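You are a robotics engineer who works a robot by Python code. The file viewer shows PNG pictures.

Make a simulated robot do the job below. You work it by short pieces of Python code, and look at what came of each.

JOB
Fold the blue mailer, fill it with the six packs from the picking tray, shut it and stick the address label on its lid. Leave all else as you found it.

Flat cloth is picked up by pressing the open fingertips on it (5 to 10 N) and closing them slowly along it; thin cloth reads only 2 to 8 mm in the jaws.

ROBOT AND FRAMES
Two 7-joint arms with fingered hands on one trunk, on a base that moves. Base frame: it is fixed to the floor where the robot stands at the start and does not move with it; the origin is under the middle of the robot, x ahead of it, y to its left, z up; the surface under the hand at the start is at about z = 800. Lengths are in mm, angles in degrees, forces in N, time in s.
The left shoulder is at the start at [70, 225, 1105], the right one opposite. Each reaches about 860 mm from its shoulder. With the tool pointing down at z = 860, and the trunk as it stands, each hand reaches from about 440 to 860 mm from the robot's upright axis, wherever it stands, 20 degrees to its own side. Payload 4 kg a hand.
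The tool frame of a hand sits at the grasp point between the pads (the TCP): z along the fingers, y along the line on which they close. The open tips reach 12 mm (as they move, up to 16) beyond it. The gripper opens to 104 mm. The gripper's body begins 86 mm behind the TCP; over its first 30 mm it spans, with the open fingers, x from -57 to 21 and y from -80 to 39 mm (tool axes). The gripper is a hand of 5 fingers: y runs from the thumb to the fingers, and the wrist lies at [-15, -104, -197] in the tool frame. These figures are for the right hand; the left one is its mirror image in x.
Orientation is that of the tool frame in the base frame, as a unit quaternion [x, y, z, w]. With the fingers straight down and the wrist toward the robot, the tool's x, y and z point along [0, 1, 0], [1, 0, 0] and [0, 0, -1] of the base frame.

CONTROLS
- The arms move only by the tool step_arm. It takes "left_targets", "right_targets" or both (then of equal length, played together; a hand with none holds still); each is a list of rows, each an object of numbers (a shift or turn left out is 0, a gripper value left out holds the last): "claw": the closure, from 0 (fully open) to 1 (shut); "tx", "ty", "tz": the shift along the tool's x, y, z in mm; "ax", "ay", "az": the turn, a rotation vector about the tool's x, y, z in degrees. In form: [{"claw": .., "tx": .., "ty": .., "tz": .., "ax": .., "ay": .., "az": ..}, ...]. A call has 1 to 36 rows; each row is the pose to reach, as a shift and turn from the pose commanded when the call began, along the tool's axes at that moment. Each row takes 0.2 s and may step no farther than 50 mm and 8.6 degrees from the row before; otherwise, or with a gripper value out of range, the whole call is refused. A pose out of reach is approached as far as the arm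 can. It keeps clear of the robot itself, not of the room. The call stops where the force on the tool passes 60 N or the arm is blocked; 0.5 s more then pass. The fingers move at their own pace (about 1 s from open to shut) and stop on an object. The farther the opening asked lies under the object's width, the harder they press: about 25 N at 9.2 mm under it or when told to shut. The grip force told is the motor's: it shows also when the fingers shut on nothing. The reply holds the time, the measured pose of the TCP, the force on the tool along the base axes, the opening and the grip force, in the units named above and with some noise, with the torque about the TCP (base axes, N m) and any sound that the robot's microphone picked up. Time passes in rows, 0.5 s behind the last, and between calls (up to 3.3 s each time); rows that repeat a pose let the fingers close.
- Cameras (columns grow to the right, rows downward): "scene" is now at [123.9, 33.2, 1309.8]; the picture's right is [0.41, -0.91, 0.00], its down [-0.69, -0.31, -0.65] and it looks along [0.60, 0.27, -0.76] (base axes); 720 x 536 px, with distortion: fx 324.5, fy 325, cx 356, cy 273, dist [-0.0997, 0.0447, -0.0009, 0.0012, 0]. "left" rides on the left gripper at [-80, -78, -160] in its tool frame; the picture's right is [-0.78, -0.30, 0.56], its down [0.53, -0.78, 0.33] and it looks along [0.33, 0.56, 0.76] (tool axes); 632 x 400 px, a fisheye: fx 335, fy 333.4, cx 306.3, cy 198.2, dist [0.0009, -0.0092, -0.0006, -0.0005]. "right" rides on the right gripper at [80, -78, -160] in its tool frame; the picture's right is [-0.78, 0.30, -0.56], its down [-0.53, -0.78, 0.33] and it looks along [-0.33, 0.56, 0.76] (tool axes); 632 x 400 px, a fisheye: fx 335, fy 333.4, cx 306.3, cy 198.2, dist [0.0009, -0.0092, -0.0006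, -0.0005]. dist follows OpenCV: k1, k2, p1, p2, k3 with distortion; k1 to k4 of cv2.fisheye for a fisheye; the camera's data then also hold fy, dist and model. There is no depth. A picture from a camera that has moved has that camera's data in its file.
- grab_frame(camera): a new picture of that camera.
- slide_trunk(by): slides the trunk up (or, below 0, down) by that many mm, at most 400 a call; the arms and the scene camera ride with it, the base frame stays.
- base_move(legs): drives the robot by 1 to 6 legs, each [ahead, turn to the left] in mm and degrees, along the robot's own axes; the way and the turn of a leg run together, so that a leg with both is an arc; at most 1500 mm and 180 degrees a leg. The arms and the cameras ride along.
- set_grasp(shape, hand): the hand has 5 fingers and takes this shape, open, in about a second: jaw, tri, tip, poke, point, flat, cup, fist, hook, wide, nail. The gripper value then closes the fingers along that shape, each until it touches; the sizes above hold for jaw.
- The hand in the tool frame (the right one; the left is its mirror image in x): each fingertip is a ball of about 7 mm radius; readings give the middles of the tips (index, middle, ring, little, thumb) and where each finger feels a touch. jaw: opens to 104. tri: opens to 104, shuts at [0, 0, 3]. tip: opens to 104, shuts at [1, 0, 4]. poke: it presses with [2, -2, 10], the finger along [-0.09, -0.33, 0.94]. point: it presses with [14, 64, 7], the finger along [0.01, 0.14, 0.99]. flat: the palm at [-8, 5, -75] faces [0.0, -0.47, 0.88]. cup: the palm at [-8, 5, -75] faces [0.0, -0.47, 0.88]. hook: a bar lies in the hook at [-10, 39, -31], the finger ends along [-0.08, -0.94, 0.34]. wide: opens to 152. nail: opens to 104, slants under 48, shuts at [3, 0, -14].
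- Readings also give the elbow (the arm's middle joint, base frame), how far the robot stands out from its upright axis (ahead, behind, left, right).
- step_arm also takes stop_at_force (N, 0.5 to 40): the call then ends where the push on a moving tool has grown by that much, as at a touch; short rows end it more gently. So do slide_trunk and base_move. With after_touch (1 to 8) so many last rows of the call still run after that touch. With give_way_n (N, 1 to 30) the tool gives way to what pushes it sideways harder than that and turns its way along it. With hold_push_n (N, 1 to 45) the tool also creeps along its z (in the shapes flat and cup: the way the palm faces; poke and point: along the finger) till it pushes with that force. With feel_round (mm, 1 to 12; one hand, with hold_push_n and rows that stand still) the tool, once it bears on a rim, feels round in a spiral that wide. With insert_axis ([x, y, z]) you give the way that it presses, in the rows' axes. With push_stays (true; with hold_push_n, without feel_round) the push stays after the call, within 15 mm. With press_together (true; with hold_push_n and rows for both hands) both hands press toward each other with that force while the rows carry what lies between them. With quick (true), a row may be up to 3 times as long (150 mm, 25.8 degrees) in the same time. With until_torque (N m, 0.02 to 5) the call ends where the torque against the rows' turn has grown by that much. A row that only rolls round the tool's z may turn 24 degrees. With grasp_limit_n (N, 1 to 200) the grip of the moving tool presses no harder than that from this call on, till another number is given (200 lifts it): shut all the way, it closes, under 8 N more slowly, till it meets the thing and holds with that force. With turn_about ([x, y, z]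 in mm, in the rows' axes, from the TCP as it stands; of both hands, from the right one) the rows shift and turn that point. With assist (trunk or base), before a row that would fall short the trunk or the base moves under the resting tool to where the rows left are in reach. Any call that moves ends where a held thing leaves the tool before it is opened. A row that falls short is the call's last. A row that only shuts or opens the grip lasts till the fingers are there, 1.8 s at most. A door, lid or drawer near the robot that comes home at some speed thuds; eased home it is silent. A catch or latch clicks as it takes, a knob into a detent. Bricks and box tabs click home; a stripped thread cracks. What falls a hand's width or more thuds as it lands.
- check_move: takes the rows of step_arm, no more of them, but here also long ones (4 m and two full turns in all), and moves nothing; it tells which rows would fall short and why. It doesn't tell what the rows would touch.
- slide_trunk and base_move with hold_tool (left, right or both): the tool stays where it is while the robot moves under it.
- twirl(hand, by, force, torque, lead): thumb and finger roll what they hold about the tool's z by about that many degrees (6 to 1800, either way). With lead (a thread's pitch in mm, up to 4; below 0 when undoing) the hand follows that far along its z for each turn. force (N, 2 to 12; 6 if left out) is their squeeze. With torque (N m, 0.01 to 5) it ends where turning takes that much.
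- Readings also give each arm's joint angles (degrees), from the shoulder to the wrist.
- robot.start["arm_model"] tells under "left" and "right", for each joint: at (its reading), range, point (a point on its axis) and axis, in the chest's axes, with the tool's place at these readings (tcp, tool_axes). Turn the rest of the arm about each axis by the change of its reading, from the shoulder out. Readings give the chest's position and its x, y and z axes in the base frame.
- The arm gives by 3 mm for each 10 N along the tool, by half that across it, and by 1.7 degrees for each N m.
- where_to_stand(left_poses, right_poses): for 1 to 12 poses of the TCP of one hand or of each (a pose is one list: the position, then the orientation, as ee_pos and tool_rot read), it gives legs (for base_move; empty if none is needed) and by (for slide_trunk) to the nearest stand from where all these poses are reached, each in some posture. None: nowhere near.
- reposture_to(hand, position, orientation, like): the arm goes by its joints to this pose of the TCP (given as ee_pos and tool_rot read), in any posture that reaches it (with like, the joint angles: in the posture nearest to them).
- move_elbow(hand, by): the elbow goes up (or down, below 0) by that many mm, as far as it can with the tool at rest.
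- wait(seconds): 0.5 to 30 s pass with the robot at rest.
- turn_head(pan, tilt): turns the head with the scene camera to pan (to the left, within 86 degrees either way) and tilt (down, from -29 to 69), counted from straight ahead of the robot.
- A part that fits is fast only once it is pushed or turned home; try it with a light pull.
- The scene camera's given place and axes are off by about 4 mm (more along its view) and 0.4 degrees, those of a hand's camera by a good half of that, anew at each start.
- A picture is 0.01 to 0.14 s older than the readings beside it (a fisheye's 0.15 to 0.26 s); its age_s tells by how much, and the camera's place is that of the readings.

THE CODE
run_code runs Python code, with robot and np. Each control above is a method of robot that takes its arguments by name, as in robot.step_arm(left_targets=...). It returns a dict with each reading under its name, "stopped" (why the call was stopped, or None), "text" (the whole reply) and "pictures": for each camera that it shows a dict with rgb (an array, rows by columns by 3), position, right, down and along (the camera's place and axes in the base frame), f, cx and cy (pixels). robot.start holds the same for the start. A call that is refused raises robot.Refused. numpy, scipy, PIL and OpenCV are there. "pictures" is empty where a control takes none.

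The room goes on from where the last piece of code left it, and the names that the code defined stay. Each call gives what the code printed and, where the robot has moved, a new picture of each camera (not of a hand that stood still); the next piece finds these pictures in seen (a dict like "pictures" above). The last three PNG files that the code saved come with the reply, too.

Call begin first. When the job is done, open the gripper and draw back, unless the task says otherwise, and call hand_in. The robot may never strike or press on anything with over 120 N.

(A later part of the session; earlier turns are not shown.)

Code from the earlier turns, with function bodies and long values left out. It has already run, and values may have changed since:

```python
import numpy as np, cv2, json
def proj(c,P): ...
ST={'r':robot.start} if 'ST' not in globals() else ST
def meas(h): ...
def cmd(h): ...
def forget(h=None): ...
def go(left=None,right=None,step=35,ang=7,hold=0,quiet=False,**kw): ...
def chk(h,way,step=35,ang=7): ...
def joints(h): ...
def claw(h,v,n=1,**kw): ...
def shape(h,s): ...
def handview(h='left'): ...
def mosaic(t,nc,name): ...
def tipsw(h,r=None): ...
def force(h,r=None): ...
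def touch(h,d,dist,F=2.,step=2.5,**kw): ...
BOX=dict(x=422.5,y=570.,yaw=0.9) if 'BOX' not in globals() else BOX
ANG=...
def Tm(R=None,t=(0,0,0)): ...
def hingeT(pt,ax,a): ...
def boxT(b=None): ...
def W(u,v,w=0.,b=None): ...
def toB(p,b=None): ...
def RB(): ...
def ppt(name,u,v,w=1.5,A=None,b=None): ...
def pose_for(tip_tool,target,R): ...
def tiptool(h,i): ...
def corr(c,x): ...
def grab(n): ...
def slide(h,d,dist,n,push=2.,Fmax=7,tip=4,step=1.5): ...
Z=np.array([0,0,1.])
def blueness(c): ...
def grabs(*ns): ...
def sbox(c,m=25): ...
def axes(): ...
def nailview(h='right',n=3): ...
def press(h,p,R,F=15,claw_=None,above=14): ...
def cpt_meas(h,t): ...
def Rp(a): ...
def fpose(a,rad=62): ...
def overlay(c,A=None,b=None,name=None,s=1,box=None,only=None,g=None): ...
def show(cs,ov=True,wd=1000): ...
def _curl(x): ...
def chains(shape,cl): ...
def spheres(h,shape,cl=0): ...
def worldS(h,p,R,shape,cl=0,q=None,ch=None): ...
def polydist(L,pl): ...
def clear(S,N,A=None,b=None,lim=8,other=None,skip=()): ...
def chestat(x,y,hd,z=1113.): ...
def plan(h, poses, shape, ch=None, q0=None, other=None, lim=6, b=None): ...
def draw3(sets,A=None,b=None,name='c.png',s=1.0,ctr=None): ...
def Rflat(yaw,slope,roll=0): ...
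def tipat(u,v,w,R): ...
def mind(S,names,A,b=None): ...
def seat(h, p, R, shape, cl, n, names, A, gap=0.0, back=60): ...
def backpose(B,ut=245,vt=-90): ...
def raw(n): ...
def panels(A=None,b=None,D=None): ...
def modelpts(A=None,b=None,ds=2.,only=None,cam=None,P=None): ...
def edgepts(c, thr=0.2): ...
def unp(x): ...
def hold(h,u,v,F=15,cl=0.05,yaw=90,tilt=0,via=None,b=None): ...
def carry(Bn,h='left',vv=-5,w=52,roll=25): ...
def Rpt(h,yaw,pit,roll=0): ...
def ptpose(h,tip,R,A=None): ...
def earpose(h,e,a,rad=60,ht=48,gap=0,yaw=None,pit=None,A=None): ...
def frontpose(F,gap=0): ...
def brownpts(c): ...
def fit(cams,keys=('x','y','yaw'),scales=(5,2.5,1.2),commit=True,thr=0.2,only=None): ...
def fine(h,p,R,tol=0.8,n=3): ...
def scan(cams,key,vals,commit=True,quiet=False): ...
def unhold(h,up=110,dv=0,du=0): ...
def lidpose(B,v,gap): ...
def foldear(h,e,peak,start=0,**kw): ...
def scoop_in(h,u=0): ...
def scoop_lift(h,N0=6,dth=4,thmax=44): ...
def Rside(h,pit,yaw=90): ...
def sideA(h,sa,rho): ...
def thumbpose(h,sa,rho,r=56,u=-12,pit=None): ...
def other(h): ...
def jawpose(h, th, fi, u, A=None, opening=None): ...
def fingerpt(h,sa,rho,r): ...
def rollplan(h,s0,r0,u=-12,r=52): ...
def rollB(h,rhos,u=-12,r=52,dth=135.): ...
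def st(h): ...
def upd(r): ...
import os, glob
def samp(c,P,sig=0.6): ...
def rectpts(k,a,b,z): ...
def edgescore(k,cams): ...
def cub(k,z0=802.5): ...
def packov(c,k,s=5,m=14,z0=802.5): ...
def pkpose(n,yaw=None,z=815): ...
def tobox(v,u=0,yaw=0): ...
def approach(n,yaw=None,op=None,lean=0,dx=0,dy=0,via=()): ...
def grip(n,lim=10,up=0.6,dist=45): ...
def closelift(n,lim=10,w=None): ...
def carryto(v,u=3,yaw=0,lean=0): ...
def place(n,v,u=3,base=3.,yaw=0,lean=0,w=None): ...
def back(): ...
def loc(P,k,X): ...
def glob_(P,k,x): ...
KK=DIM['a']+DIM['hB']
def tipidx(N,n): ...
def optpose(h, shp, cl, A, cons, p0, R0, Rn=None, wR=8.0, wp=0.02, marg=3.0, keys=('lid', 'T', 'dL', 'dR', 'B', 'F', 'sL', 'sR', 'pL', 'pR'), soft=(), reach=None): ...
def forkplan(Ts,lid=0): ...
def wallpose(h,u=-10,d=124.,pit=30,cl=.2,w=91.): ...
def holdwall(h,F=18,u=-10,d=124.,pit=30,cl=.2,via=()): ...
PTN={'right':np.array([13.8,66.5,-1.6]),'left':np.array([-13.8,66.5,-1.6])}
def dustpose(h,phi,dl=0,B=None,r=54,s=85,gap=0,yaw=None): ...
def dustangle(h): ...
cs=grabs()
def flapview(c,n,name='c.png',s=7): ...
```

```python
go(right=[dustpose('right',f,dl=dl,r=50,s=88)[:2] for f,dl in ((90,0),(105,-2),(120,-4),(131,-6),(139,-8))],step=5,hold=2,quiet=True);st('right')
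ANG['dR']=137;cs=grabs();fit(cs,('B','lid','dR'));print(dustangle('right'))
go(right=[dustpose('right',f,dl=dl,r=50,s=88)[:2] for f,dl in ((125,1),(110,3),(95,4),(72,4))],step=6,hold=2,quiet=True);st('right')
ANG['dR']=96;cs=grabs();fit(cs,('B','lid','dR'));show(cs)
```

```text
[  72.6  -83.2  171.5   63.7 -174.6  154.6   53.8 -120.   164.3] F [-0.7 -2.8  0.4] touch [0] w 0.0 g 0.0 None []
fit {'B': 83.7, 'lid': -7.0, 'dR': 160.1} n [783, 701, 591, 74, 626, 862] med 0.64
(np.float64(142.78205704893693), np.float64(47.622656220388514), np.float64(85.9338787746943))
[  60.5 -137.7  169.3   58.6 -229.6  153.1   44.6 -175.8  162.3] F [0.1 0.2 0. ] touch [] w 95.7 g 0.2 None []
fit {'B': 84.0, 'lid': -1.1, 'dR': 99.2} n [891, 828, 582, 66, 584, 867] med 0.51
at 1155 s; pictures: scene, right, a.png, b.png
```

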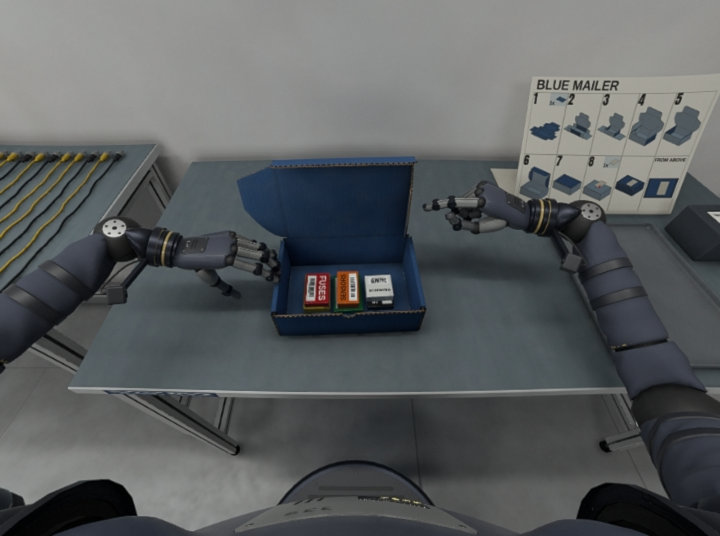

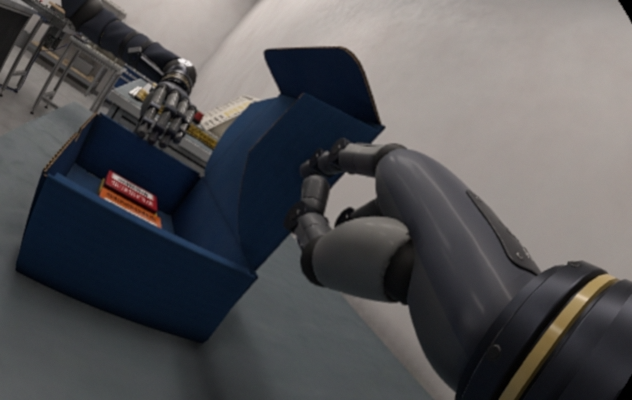

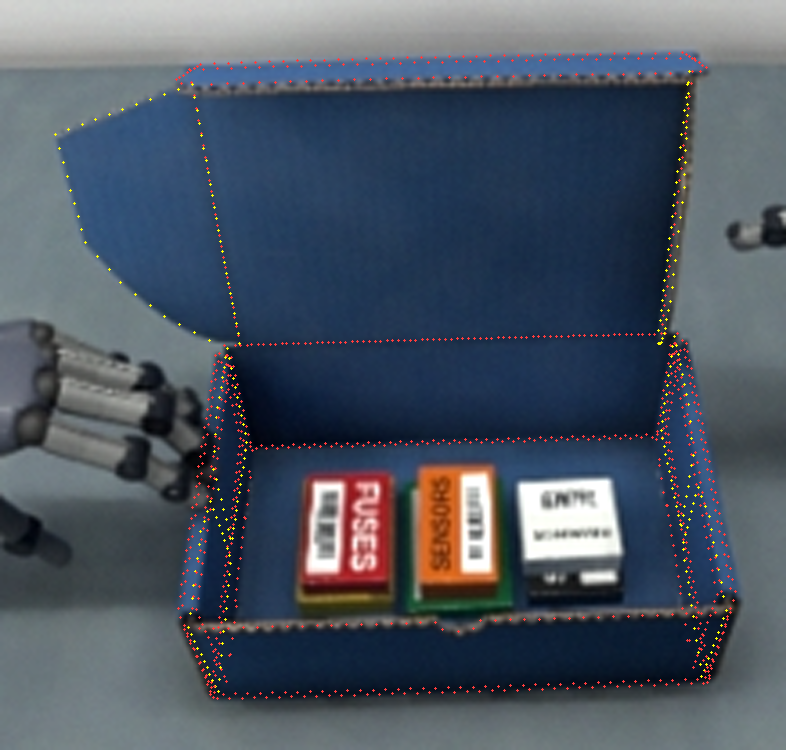

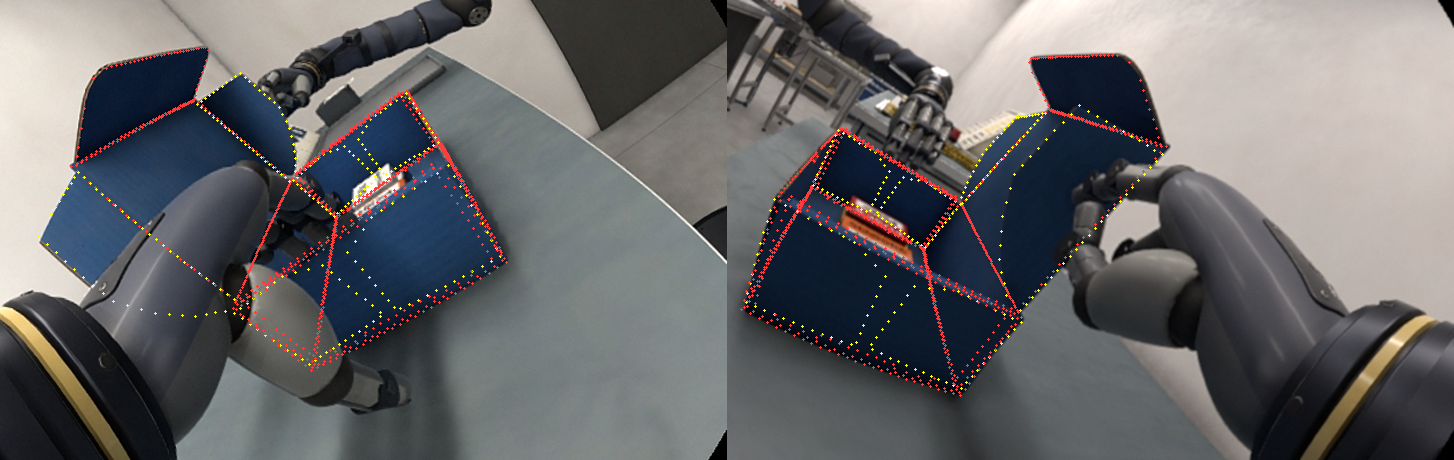

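```python
p,R=cmd('right');U,V=axes()
go(right=[(p-V*70-U*30+Z*10,R)],step=25,quiet=True)
shape('right','jaw')
wp=wallpose('right',u=-25);plan('right',[(wp[0]+Z*45,wp[1],wp[2]),wp],'jaw',lim=10)
holdwall('right',u=-25,d=123.5)
forget('left');p,R=meas('left')
go(left=[(p+Z*15,R),(p+Z*50+V*80+U*20,R)],step=15,quiet=True)
shape('left','point');print(ST['r']['left_fingertips'])
cs=grabs();fit(cs,('x','y','yaw','B','lid','dL'));show(cs)
DP=[dustpose('left',2,gap=16,r=100),dustpose('left',2,gap=14,r=52)]+[dustpose('left',f) for f in (5,30,60,90,115,135,140)]
plan('left',DP,'point',lim=10,other=other('left'));t=chk('left',[d[:2] for d in DP]);print(t[:300])
```

```text
[407, 466, 915] [32, 45, -22, 101, 114, -79, -60]  
[407, 466, 870] [28, 44, -23, 99, 112, -78, -66]  eFR:idx3=6 sR:idx3=4 sR:mid3=4 sR:rng3=8 pR:idx3=2 pR:mid3=2 pR:rng3=6 iR:idx3=5 iR:mid3=4 iR:rng3=8
t=1164.5 stopped=stopped in row 9 (right hand): the force on the tool changed by as much as was asked; the commanded pose now lies on the row's line, as far along as the tool got
  right p=[407.7 465.5 864.6] F=[-0.5 -0.7  0.2] w=83.2 g=0.1
  | left_still pressing with: 18
  | left_touch: [[-6.0, 45.5, 8.3], [11.1, 47.6, 9.5], -, -, -]
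  | right_touch: [[6.5, 45.4, 10.4], [-10.3, 46.5, 10.0], -, -, -]
  | right joints allow a turn about the tool's z of: [200.0, -130.0]
  | stopped in row 9 (right hand): the force on the tool changed by as much as was asked; the commanded pose now lies on the row's line, as far along as the tool got
[ -32.8 -122.8   83.8  -15.5 -122.6   85.3  -25.4 -207.2   32. ] F [-0.1 -1.6 13.4] touch [0, 1] w 84.4 g 0.0 None []
[[-14.1, 66.5, -2.5], [9.4, -7.8, -52.0], [25.1, -9.9, -58.1], [35.9, -10.0, -59.7], [-19.2, 33.5, -27.0]]
fit {'x': 402.0, 'y': 637.3, 'yaw': 10.7, 'B': 84.0, 'lid': -1.1, 'dL': 0.4} n [1059, 658, 677, 61, 632, 653] med 0.51
[479, 915, 909] [45, 46, -32, 56, 140, -82, -89]  
[488, 867, 909] [43, 44, -32, 64, 139, -75, -86]  
[471, 866, 911] [40, 47, -31, 70, 140, -73, -85]  dL:idx2=-1 dL:idx3=-1
[447, 858, 914] [33, 51, -29, 79, 142, -66, -84]  dL:idx2=4 dL:idx3=0
[426, 838, 917] [27, 55, -27, 90, 143, -58, -83]  dL:idx3=0
[418, 810, 919] [24, 56, -27, 97, 141, -50, -81]  dL:idx3=0
[422, 787, 918] [24, 55, -29, 101, 139, -44, -79]  dL:idx3=0
[432, 771, 917] [26, 53, -31, 102, 136, -40, -77]  dL:idx3=0
[435, 768, 917] [27, 53, -32, 101, 135, -40, -77]  dL:idx3=0
every row is in reach
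left fingertips at the last pose, as now bent (base frame): [[445.0, 721.0, 955.0], [422.0, 808.0, 933.0], [431.0, 821.0, 935.0], [441.0, 828.0, 937.0], [421.0, 754.0, 946.0]]
at 1171 s; pictures: scene, right, left, a.png, b.png
```

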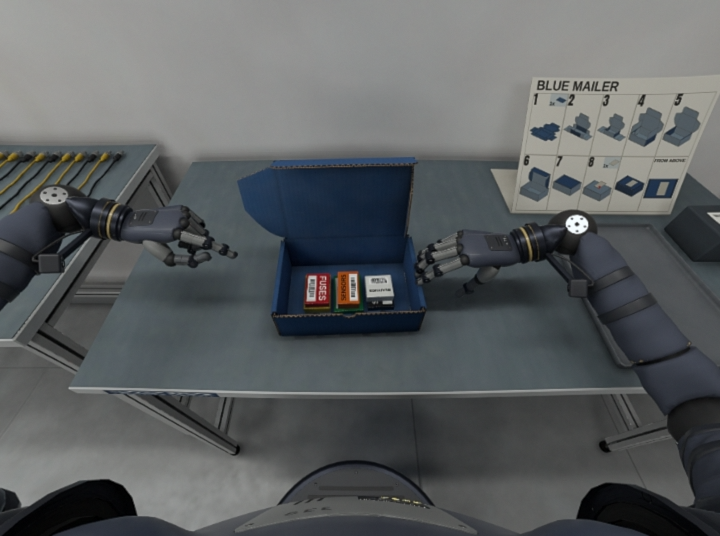

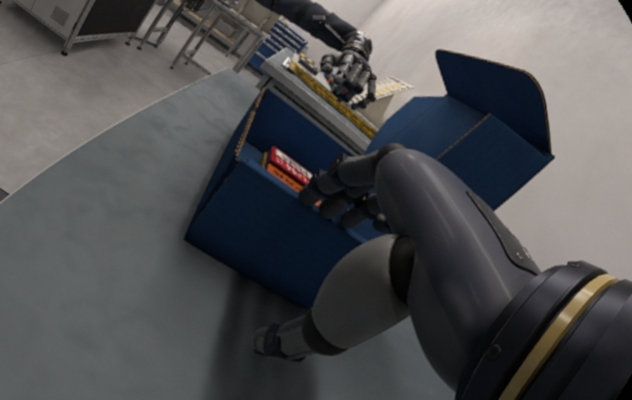

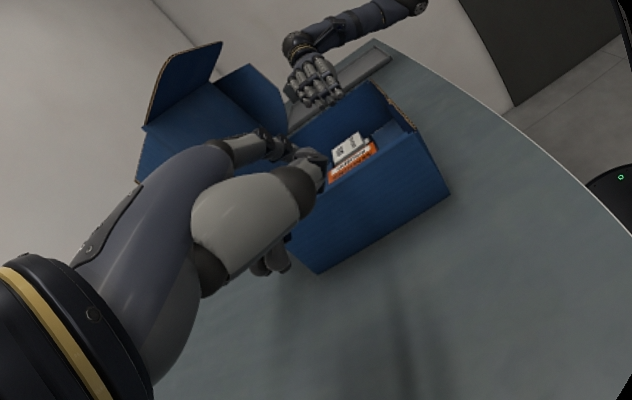

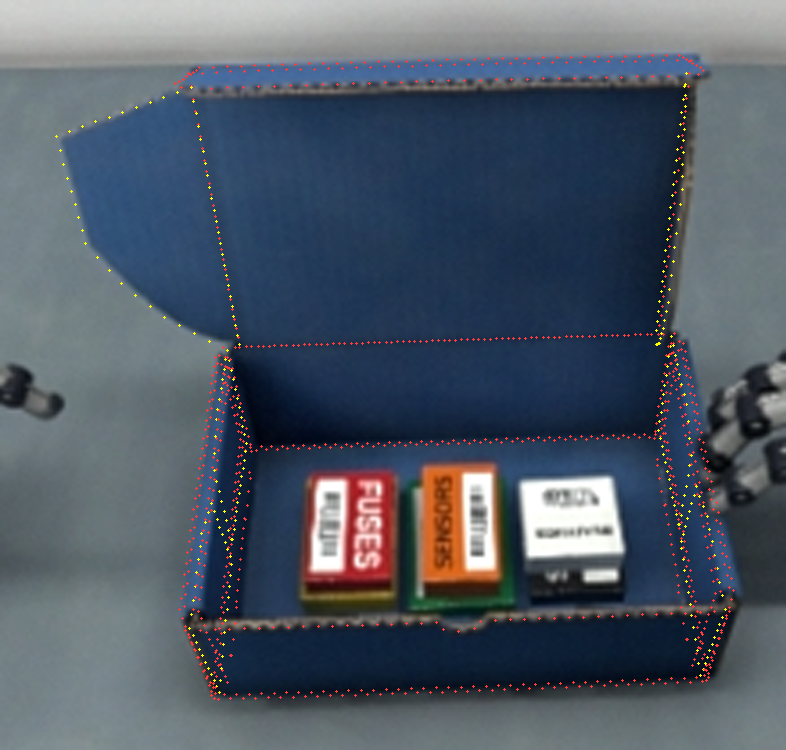

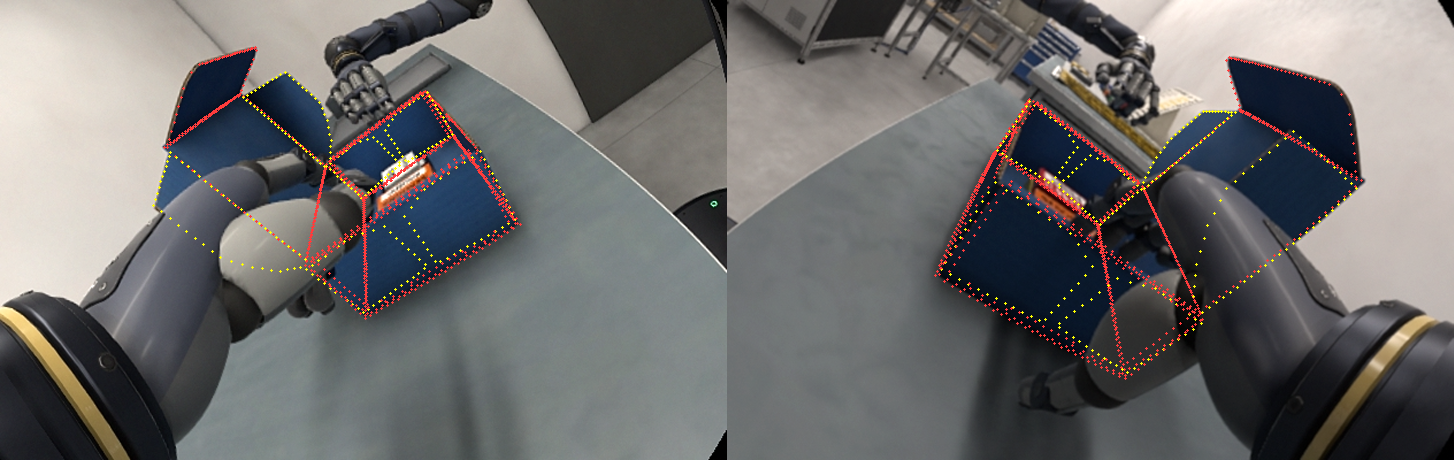

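```python
def tipgo(h,pts,step=5):
    sg=1 if h=='left' else -1;way=[]
    for u,v,w,yaw in pts:
        R=Rpt(h,yaw,50);way.append((pose_for(PTN[h],W(u,sg*v,w),R),R))
    go(**{h:way},step=step,hold=2,quiet=True);st(h)
go(left=[DP[0][:2]],quiet=True,step=25);go(left=[DP[1][:2]],step=12,hold=2,quiet=True);st('left')
tipgo('left',[(100,169,162,80),(60,162,161,78),(28,150,156,76)])
ANG.update(dL=52,B=89.5,lid=13);cs=grabs();fit(cs,('B','lid','dL'));print(dustangle('left'))
tipgo('left',[(20,136,156,75),(19,121,158,74)])
ANG.update(dL=89,B=90,lid=6);cs=grabs();fit(cs,('B','lid','dL'));print(dustangle('left'));show(cs)
```

```text
[119.2 163.6 143.7 128.2 255.  131.  109.8 203.  138.4] F [-0.   0.2  0.2] touch [] w 0.1 g 0.1 None []
[ 28.4 147.5 139.6  31.  240.8 125.3  16.4 187.6 133.1] F [ 1.5  2.9 -0.1] touch [0] w 0.1 g 0.1 None []
fit {'B': 93.7, 'lid': 6.6, 'dL': 48.3} n [782, 735, 539, 82, 406, 697] med 0.90
(np.float64(58.263916795269814), np.float64(48.123852353718064), np.float64(67.66475852290017))
[ 17.2 121.4 141.7  16.4 212.8 127.5   3.6 159.2 135.2] F [0.4 2.1 0.3] touch [0] w 95.7 g 0.0 None []
fit {'B': 93.1, 'lid': 2.8, 'dL': 72.6} n [841, 848, 623, 86, 602, 705] med 0.72
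(np.float64(93.28635331092748), np.float64(52.05475691465845), np.float64(67.9557050793617))
at 1182 s; pictures: scene, left, a.png, b.png
```

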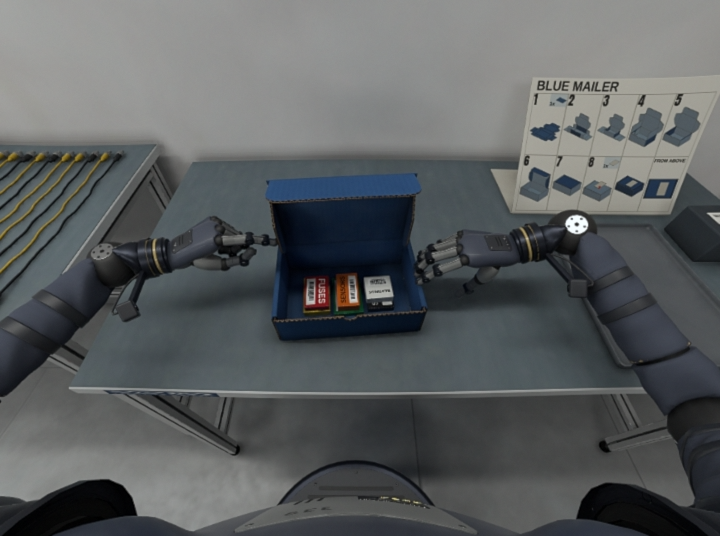

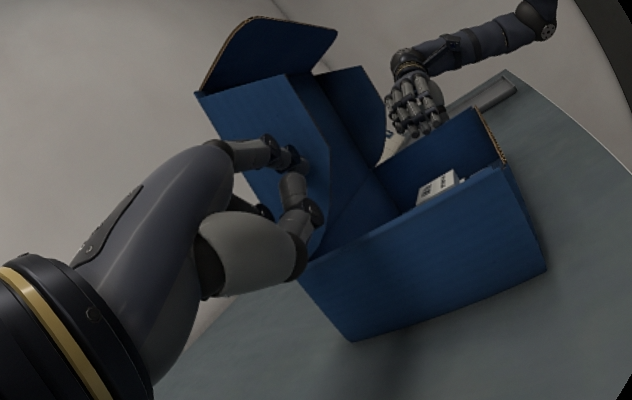

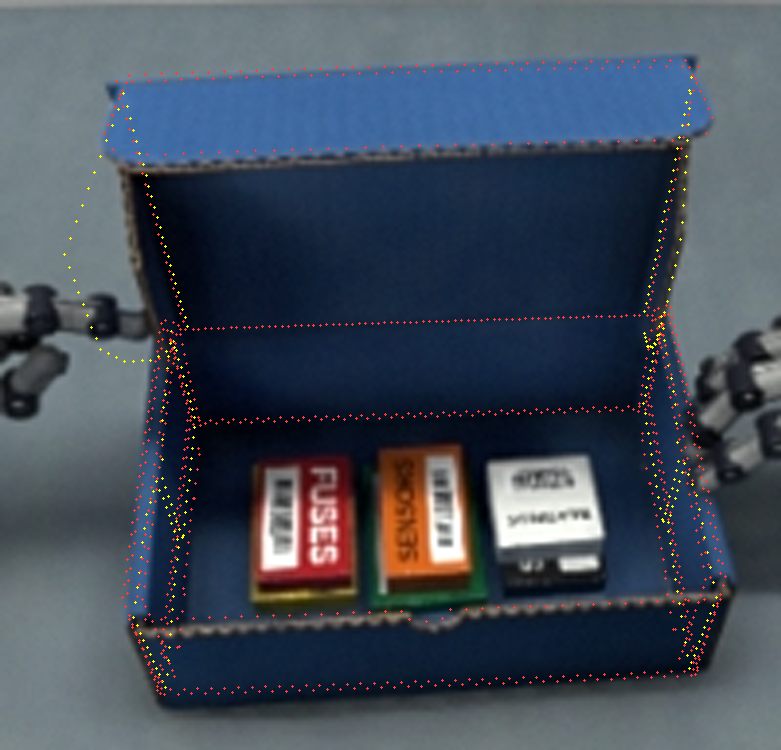

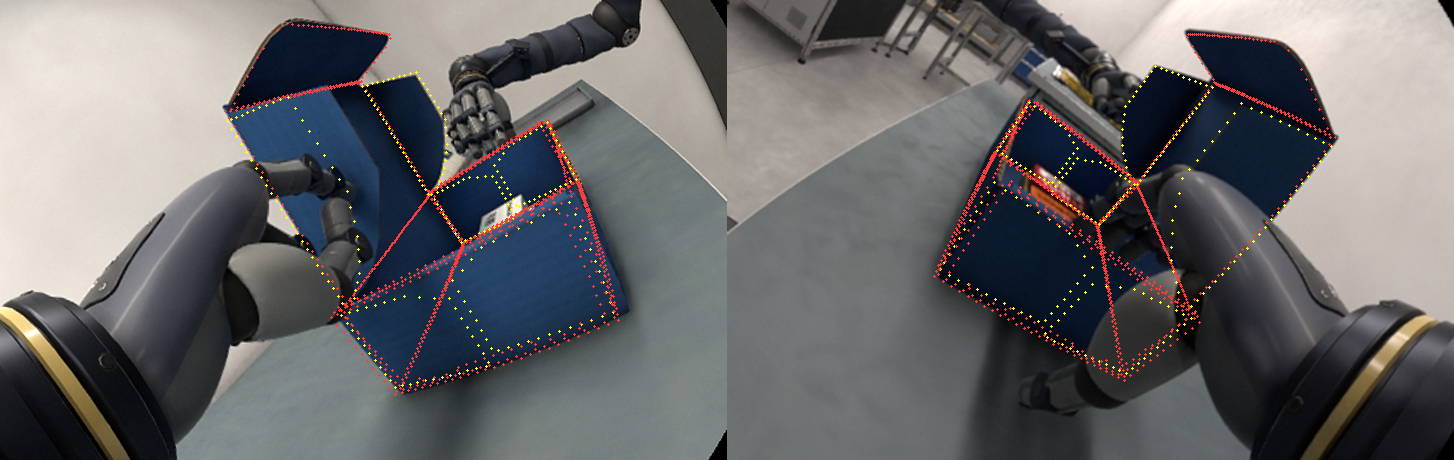

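```python
forget('left');ANG.update(dL=90,B=90,lid=6)
cs=grabs();fit(cs,('x','y','yaw','B','lid','F'),scales=(6,3,1.5));print(dustangle('left'),toB(tipsw('left'))[0])
tipgo('left',[(29,111,158,73),(37,101,166,72)])
ANG.update(dL=112,B=89,lid=-3);cs=grabs();fit(cs,('x','y','yaw','B','lid'));print(dustangle('left'));show(cs)
```

```text
fit {'x': 396.8, 'y': 638.6, 'yaw': 12.4, 'B': 89.0, 'lid': 7.5, 'F': 87.3} n [1000, 943, 716, 94, 584, 756] med 0.56
(np.float64(97.09887499560352), np.float64(48.254089985713456), np.float64(68.03811251311708)) [ 25.7 118.4 141.7]
[ 36.3 100.5 162.1  32.1 191.6 145.7  21.3 137.7 154.5] F [-1.1  1.8 -0.7] touch [0] w 0.0 g 0.2 None []
fit {'x': 397.9, 'y': 634.7, 'yaw': 12.3, 'B': 91.7, 'lid': -6.5} n [967, 807, 602, 122, 652, 700] med 0.82
(np.float64(112.96330379971647), np.float64(49.173568968845785), np.float64(78.5750869299346))
at 1184 s; pictures: scene, left, a.png, b.png
```

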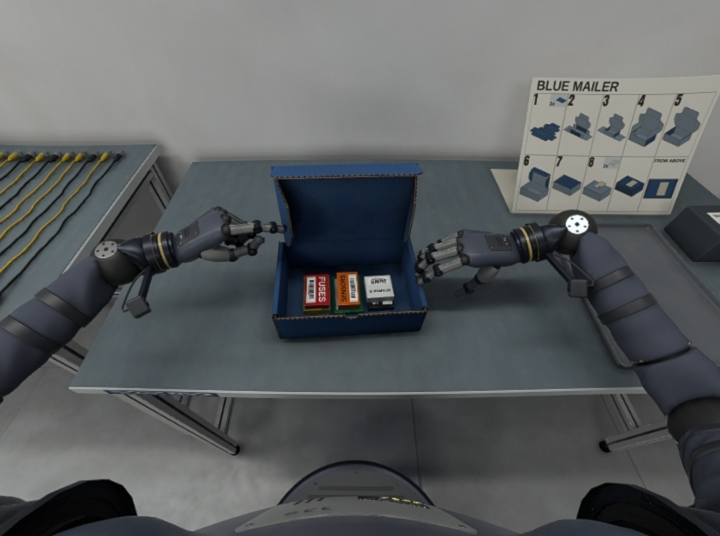

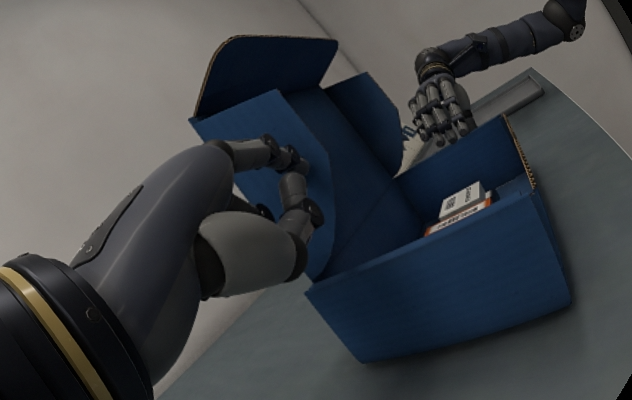

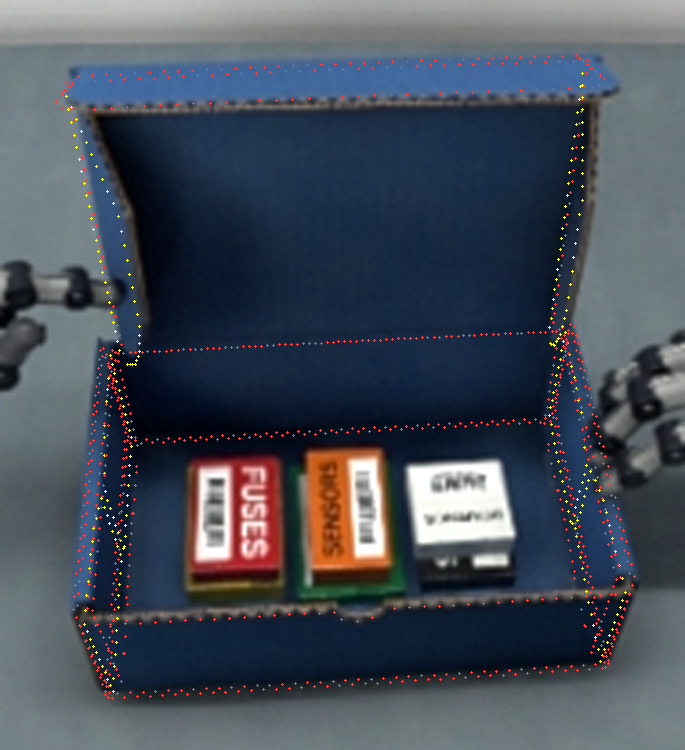

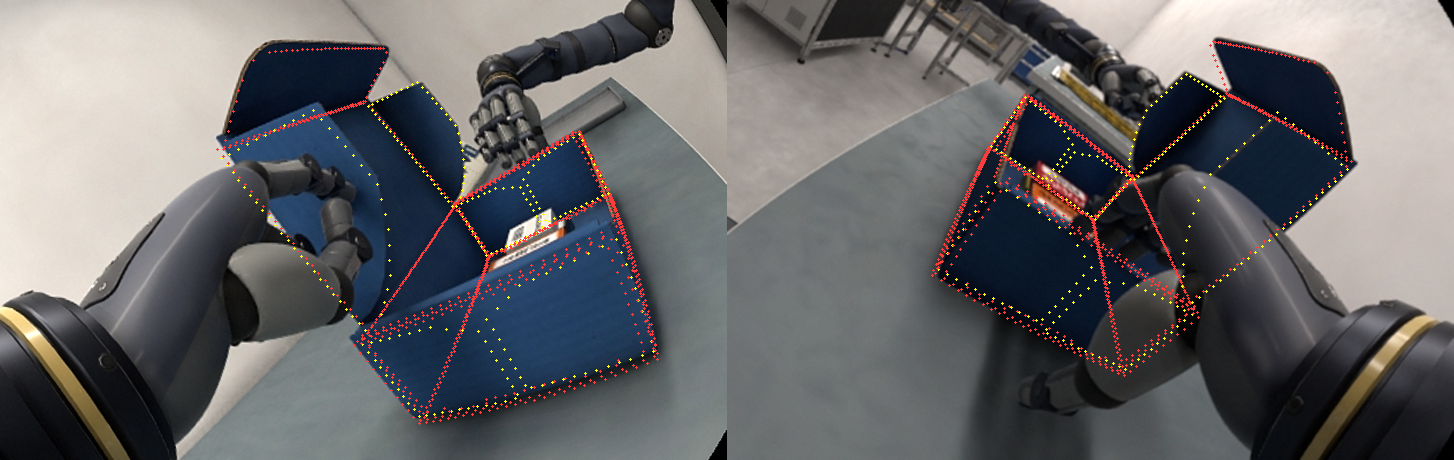

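```python
BOX.update(x=397.5,y=638,yaw=12.2)
tipgo('left',[(37,102,152,72)])
ANG.update(dL=112,B=89,lid=-3);cs=grabs();fit(cs,('x','y','yaw','B','lid'));print(dustangle('left'))
tipgo('left',[(48,94,150,71),(60,88,148,70)],step=4)
ANG.update(dL=130,B=84,lid=-4);cs=grabs();fit(cs,('x','y','yaw','B','lid'));print(dustangle('left'));show(cs)
```

```text
[ 36.7 103.  149.1  32.5 194.2 131.6  21.7 140.3 140.3] F [-1.3  1.5  0.9] touch [0] w 0.0 g 0.0 None []
fit {'x': 397.7, 'y': 637.0, 'yaw': 12.0, 'B': 88.2, 'lid': -0.4} n [994, 942, 674, 85, 715, 799] med 0.52
(np.float64(113.59866368120885), np.float64(49.35962563591414), np.float64(67.61346527110032))
[ 60.   87.8 144.5  52.4 179.5 127.4  43.2 125.4 136.6] F [-2.1  2.3  0.7] touch [0] w 95.9 g 0.0 None []
fit {'x': 396.4, 'y': 637.3, 'yaw': 12.5, 'B': 81.3, 'lid': 2.4} n [745, 966, 680, 62, 813, 742] med 0.69
(np.float64(139.61909442523935), np.float64(45.664524446628405), np.float64(61.93828527146198))
at 1188 s; pictures: scene, left, a.png, b.png
```

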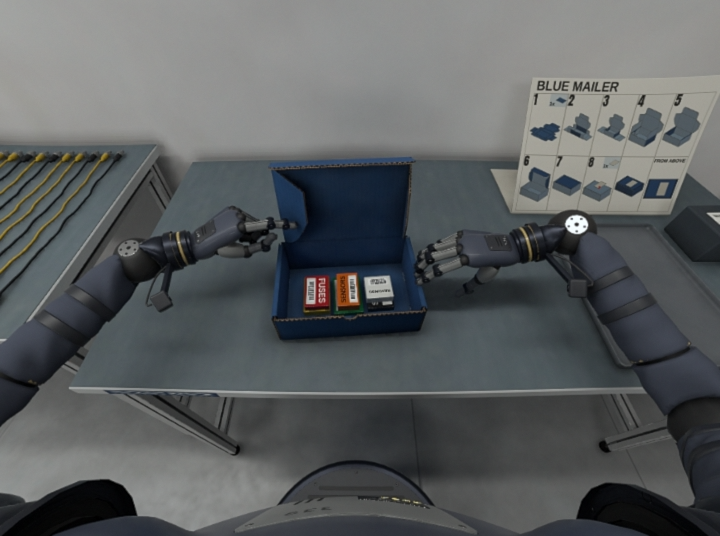

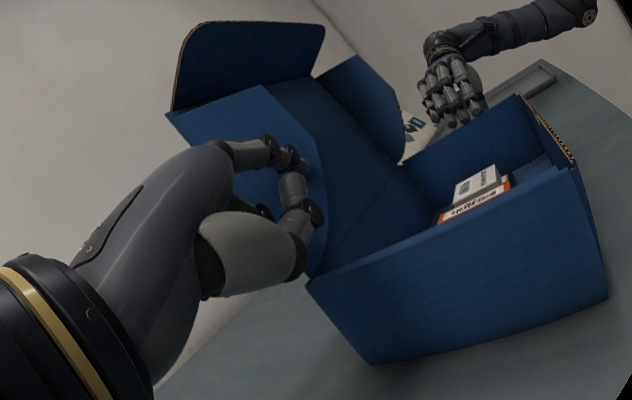

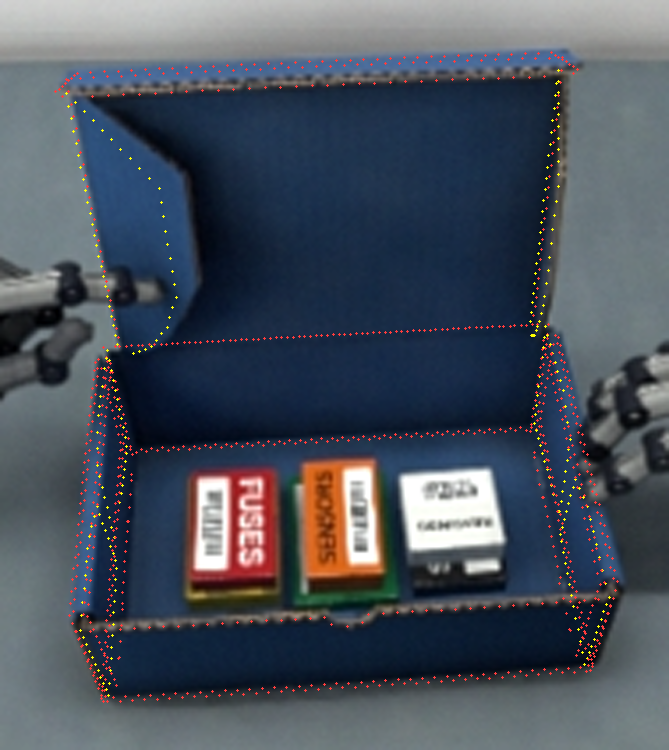

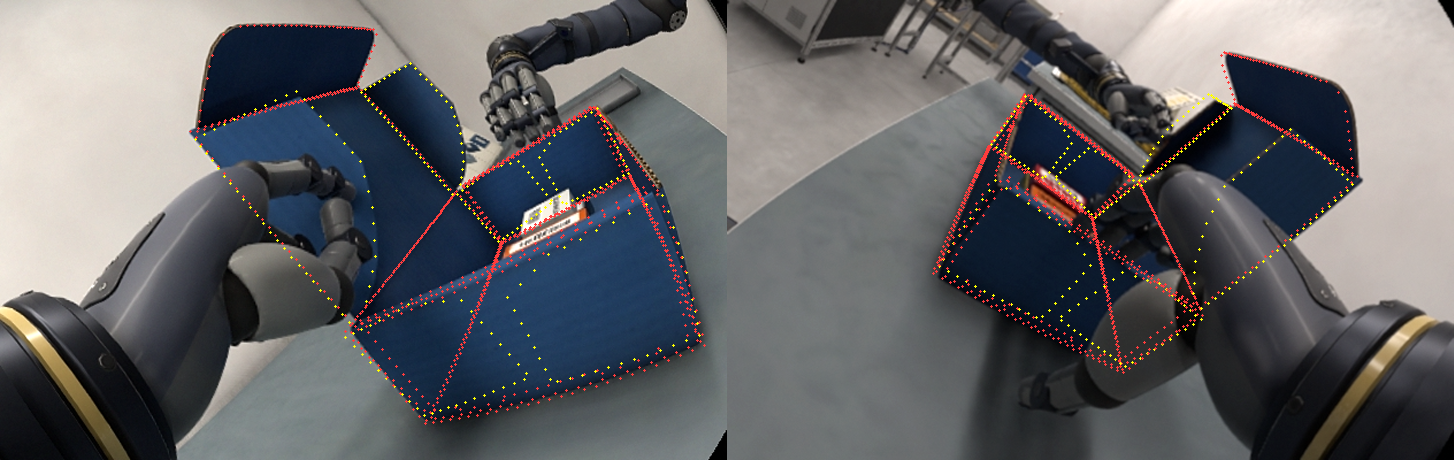

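```python
tipgo('left',[(48,97,146,71),(42,115,146,72),(42,140,146,74),(30,175,165,76)],step=6)
ANG.update(dL=98,B=84,lid=0,F=86);cs=grabs();fit(cs,('x','y','yaw','B','lid','dL','dR','T','F'));show(cs)
```

```text
[ 30.3 172.7 161.8  31.7 264.7 145.2  17.3 211.7 154.1] F [ 0.1 -0.4 -0.1] touch [] w 95.9 g 0.1 None []
fit {'x': 398.2, 'y': 636.2, 'yaw': 12.7, 'B': 86.4, 'lid': -2.4, 'dL': 97.9, 'dR': 100.2, 'T': 72.6, 'F': 85.8} n [1010, 768, 775, 66, 378, 735] med 0.44
at 1192 s; pictures: scene, left, a.png, b.png
```

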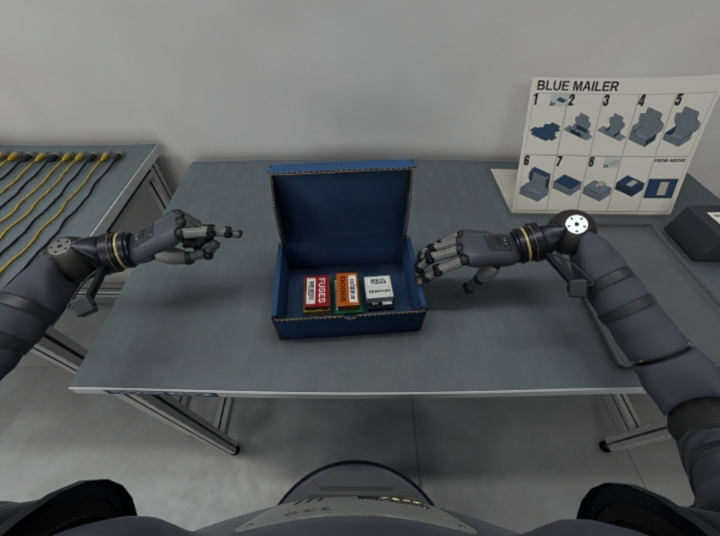

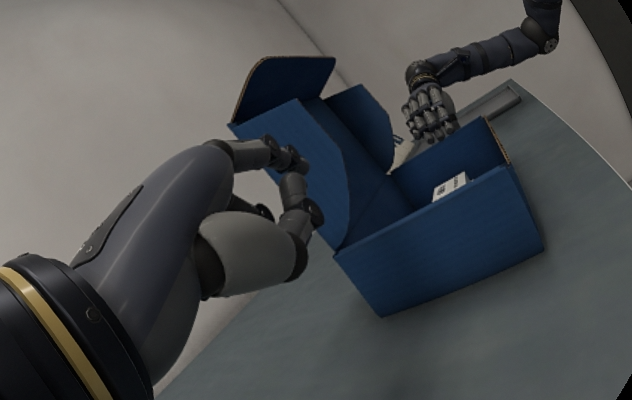

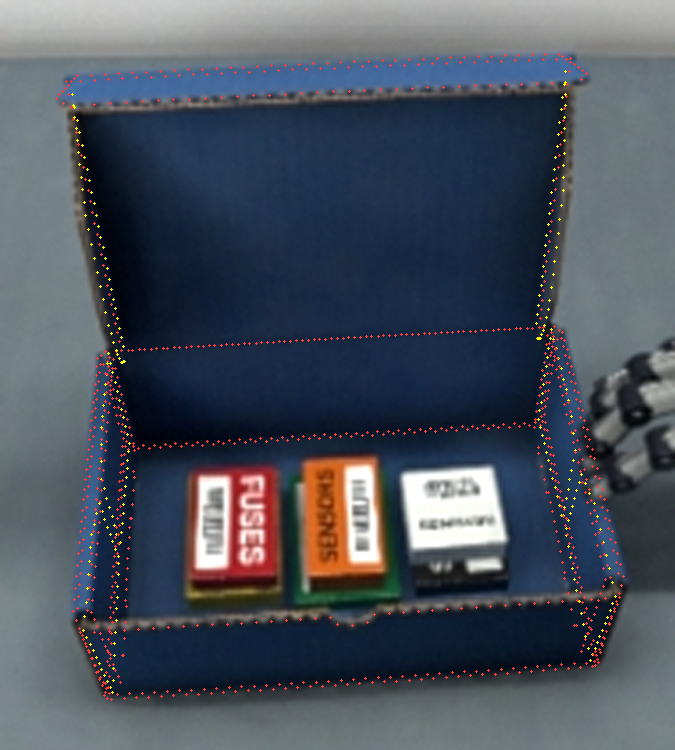

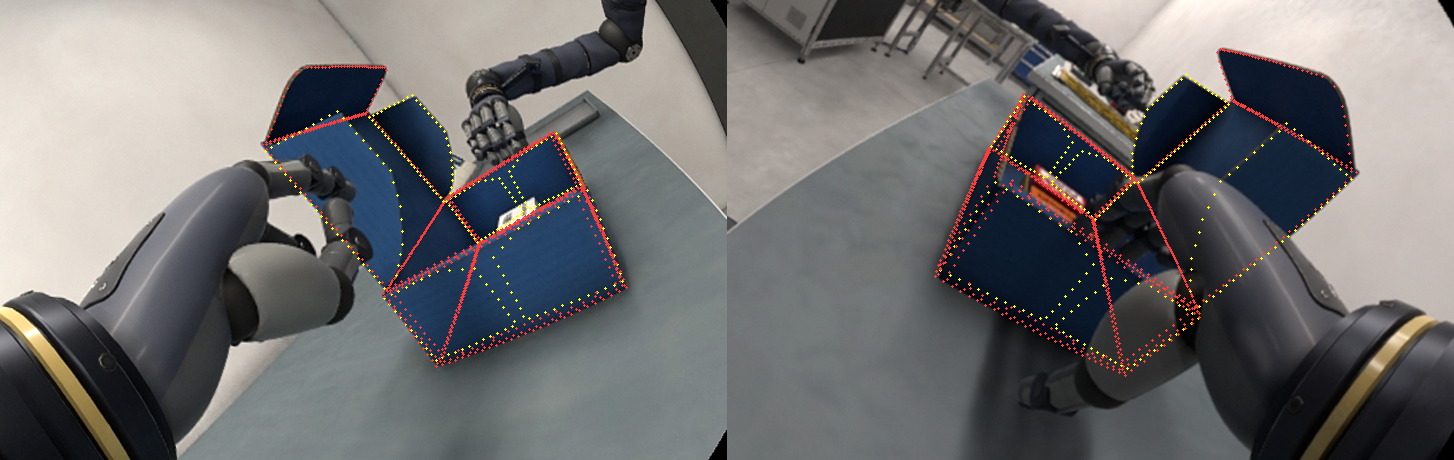

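```python
print(toB(tipsw('right'))[:3])
forget('right');R=meas('right')[1]
r=go(right=[cmd('right')],hold=5,hold_push_n=25,push_stays=True,quiet=True,insert_axis=R.inv().apply(-Z).tolist());st('right')
def lidpush(lam,B=90.5,gap=0,v=85,s=128,h='left'):
    A=dict(lid=lam,B=B);t=glob_(panels(A),'lid',[KK+s,v,-7.3-gap]);R=Rpt(h,88,np.interp(lam,[0,60],[50,28]))
    return (pose_for(PTN[h],t,R),R,None,A)
LP=[lidpush(-2.4,86,gap=18,v=160),lidpush(-2.4,86,gap=14)]+[lidpush(l,B) for l,B in ((0,87),(8,90),(20,90.5),(30,90.5),(40,90.5),(50,90.5),(58,90.5))]
plan('left',LP,'point',lim=8,other=other('left'));print(chk('left',[d[:2] for d in LP])[:200])
```

```text
[[ -32.2 -122.4   84.4]
 [ -15.9 -122.9   85.4]
 [   0.1 -125.1   88. ]]
[ -32.5 -123.4   85.   -15.  -123.    85.6  -28.2 -206.2   33.5] F [-0.7  0.5 23.1] touch [0, 1] w 82.5 g 0.0 None []
[490, 864, 952] [50, 40, -29, 60, 134, -84, -81]  
[503, 790, 952] [48, 36, -32, 68, 131, -74, -77]  
[481, 785, 955] [44, 39, -31, 76, 132, -71, -75]  lid:idx1=4 lid:idx2=-1 lid:idx3=0 lid:thb3=5 dL:idx1=4 dL:idx2=1 dL:thb3=4
[452, 781, 958] [41, 44, -30, 85, 131, -68, -71]  lid:idx1=4 lid:idx2=0 lid:idx3=0 lid:thb3=5 dL:idx1=4 dL:idx2=1 dL:thb3=4
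[424, 778, 957] [39, 49, -31, 93, 129, -65, -67]  lid:idx1=5 lid:idx2=0 lid:idx3=0 lid:thb3=6 dL:idx1=6 dL:idx2=3 dL:thb3=4
[403, 777, 952] [38, 52, -31, 99, 127, -63, -64]  lid:idx1=7 lid:idx2=1 lid:idx3=0 lid:thb3=6 dL:idx1=8 dL:idx2=4 dL:thb3=5
[383, 775, 943] [37, 56, -32, 104, 125, -62, -61]  lid:idx2=2 lid:idx3=0 lid:thb3=6 dL:idx2=6 dL:thb3=5
[366, 774, 932] [36, 58, -33, 108, 123, -60, -59]  lid:idx2=3 lid:idx3=0 lid:thb3=7 dL:thb3=7
[355, 773, 921] [35, 60, -34, 110, 120, -59, -57]  lid:idx2=4 lid:idx3=0
every row is in reach
left fingertips at the last pose, as now bent (base frame): [[356.0, 714.0, 951.0], [357.0, 806.0, 968.0], [370.0, 815.0, 972.0], [382.0, 819.0, 976.0], [343.0, 753.0, 960.0]]
at 1194 s; pictures: scene
```

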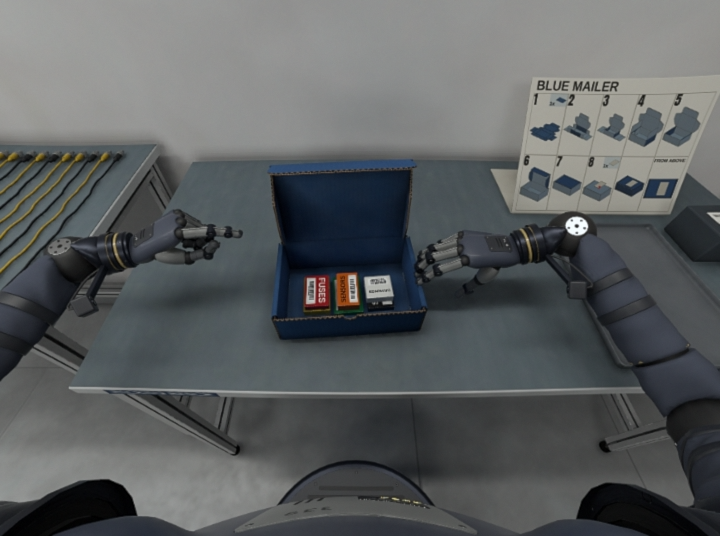

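```python
p,R=cmd('left')
go(left=[(p+V*15+U*50+Z*20,R),LP[0][:2]],step=20,quiet=True);go(left=[LP[1][:2]],step=15,hold=1,quiet=True);st('left')
go(left=[l[:2] for l in LP[2:6]],step=8,ang=3,hold=2,quiet=True);st('left');print(force('right'))
ANG.update(lid=30,B=90.5);cs=grabs();fit(cs,('x','y','yaw','B','lid','T'));show(cs)
```

```text
[123.8  83.5 199.1 144.5 173.2 182.7 119.3 124.4 191.5] F [ 0.1  0.1 -0.4] touch [] w 95.9 g 0.0 None []
[ 23.5  83.4 190.   44.  174.7 190.9  18.9 125.  190.4] F [ 2.8  0.6 -0.2] touch [0] w 0.3 g 0.0 None []
[-1.7  2.9 25.6]
fit {'x': 398.5, 'y': 635.8, 'yaw': 12.5, 'B': 90.6, 'lid': 30.0, 'T': 71.4} n [661, 817, 577, 85, 635, 862] med 0.55
at 1201 s; pictures: scene, left, a.png, b.png
```

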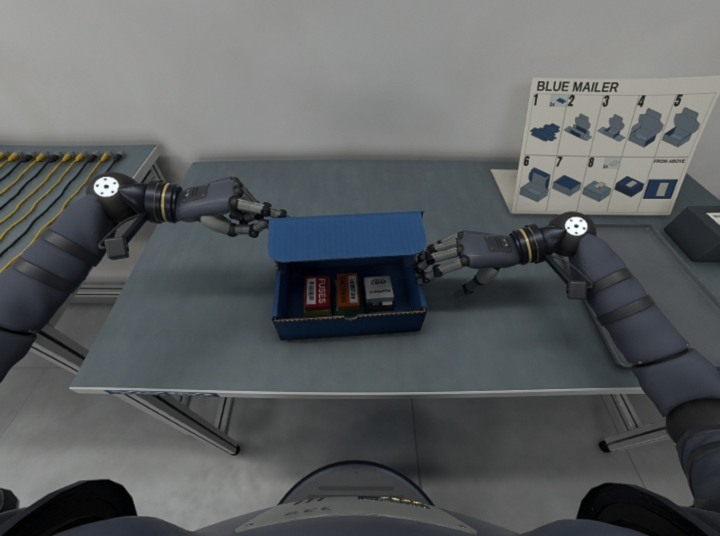

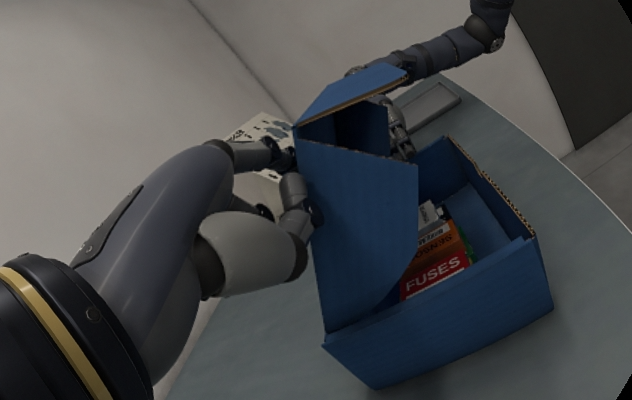

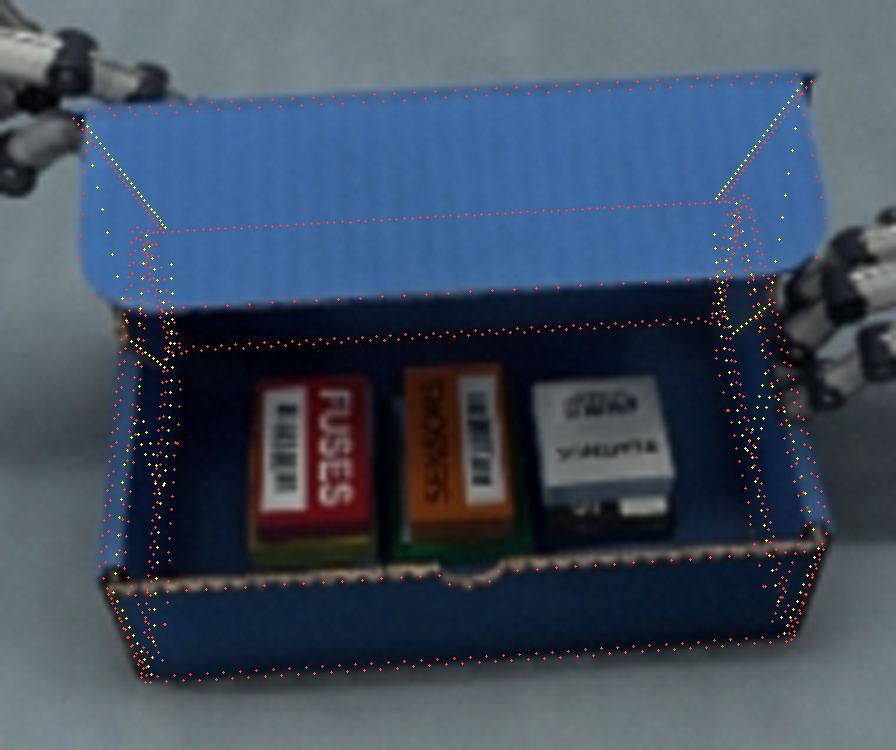

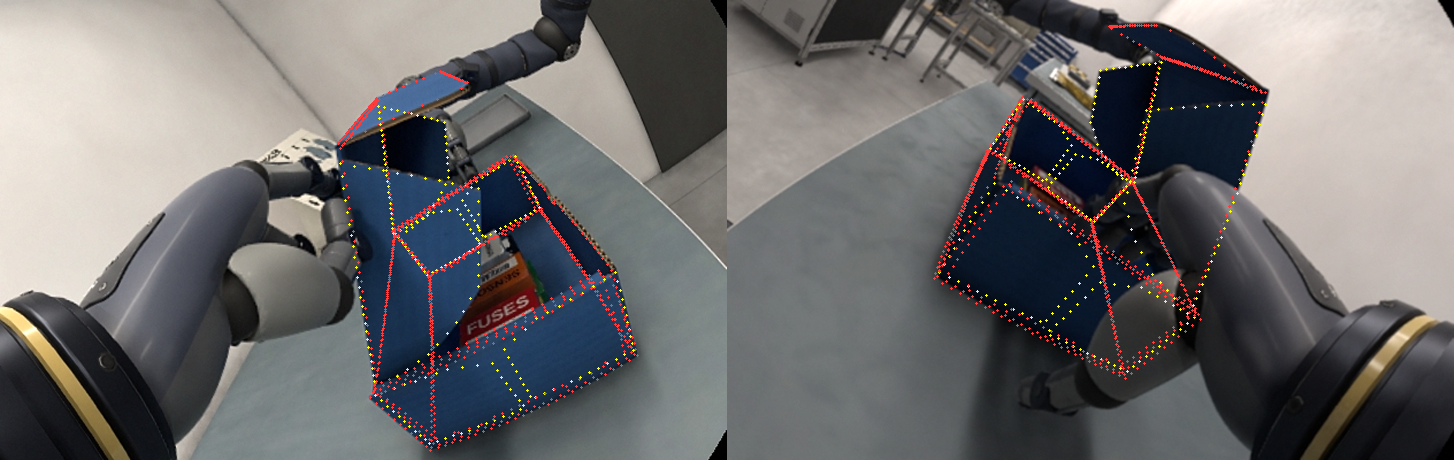

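```python
go(left=[lidpush(l)[:2] for l in (40,50,60,68)],step=8,ang=3,hold=2,quiet=True);st('left');print(force('right'))
ANG.update(lid=68,B=90.5);cs=grabs();fit(cs,('B','lid','T'));show(cs);os.replace('b.png','c.png')
go(left=[lidpush(l)[:2] for l in (60,50,40)]+[lidpush(30,gap=5)[:2],lidpush(30,gap=20,v=170)[:2]],step=10,ang=4,hold=2,quiet=True);st('left')
ANG.update(lid=43);cs=grabs();fit(cs,('x','y','yaw','B','lid','T','F'));show(cs)
```

```text
[-35.6  84.6 131.8 -14.6 174.  149.6 -40.  125.4 140. ] F [ 1.1 -0.6  1.9] touch [0] w 0.3 g 0.1 None []
[-0.6  3.2 25.4]
fit {'B': 91.7, 'lid': 65.8, 'T': 73.5} n [362, 677, 298, 3, 547, 337] med 0.49
[ 41.6 170.7 201.3  62.3 261.9 201.7  37.1 212.3 201.4] F [0.1 0.1 0. ] touch [] w 0.3 g 0.1 None []
fit {'x': 398.6, 'y': 636.6, 'yaw': 13.2, 'B': 90.6, 'lid': 43.6, 'T': 70.7, 'F': 85.9} n [640, 564, 410, 209, 560, 703] med 0.71
at 1209 s; pictures: scene, left, c.png, a.png, b.png
```

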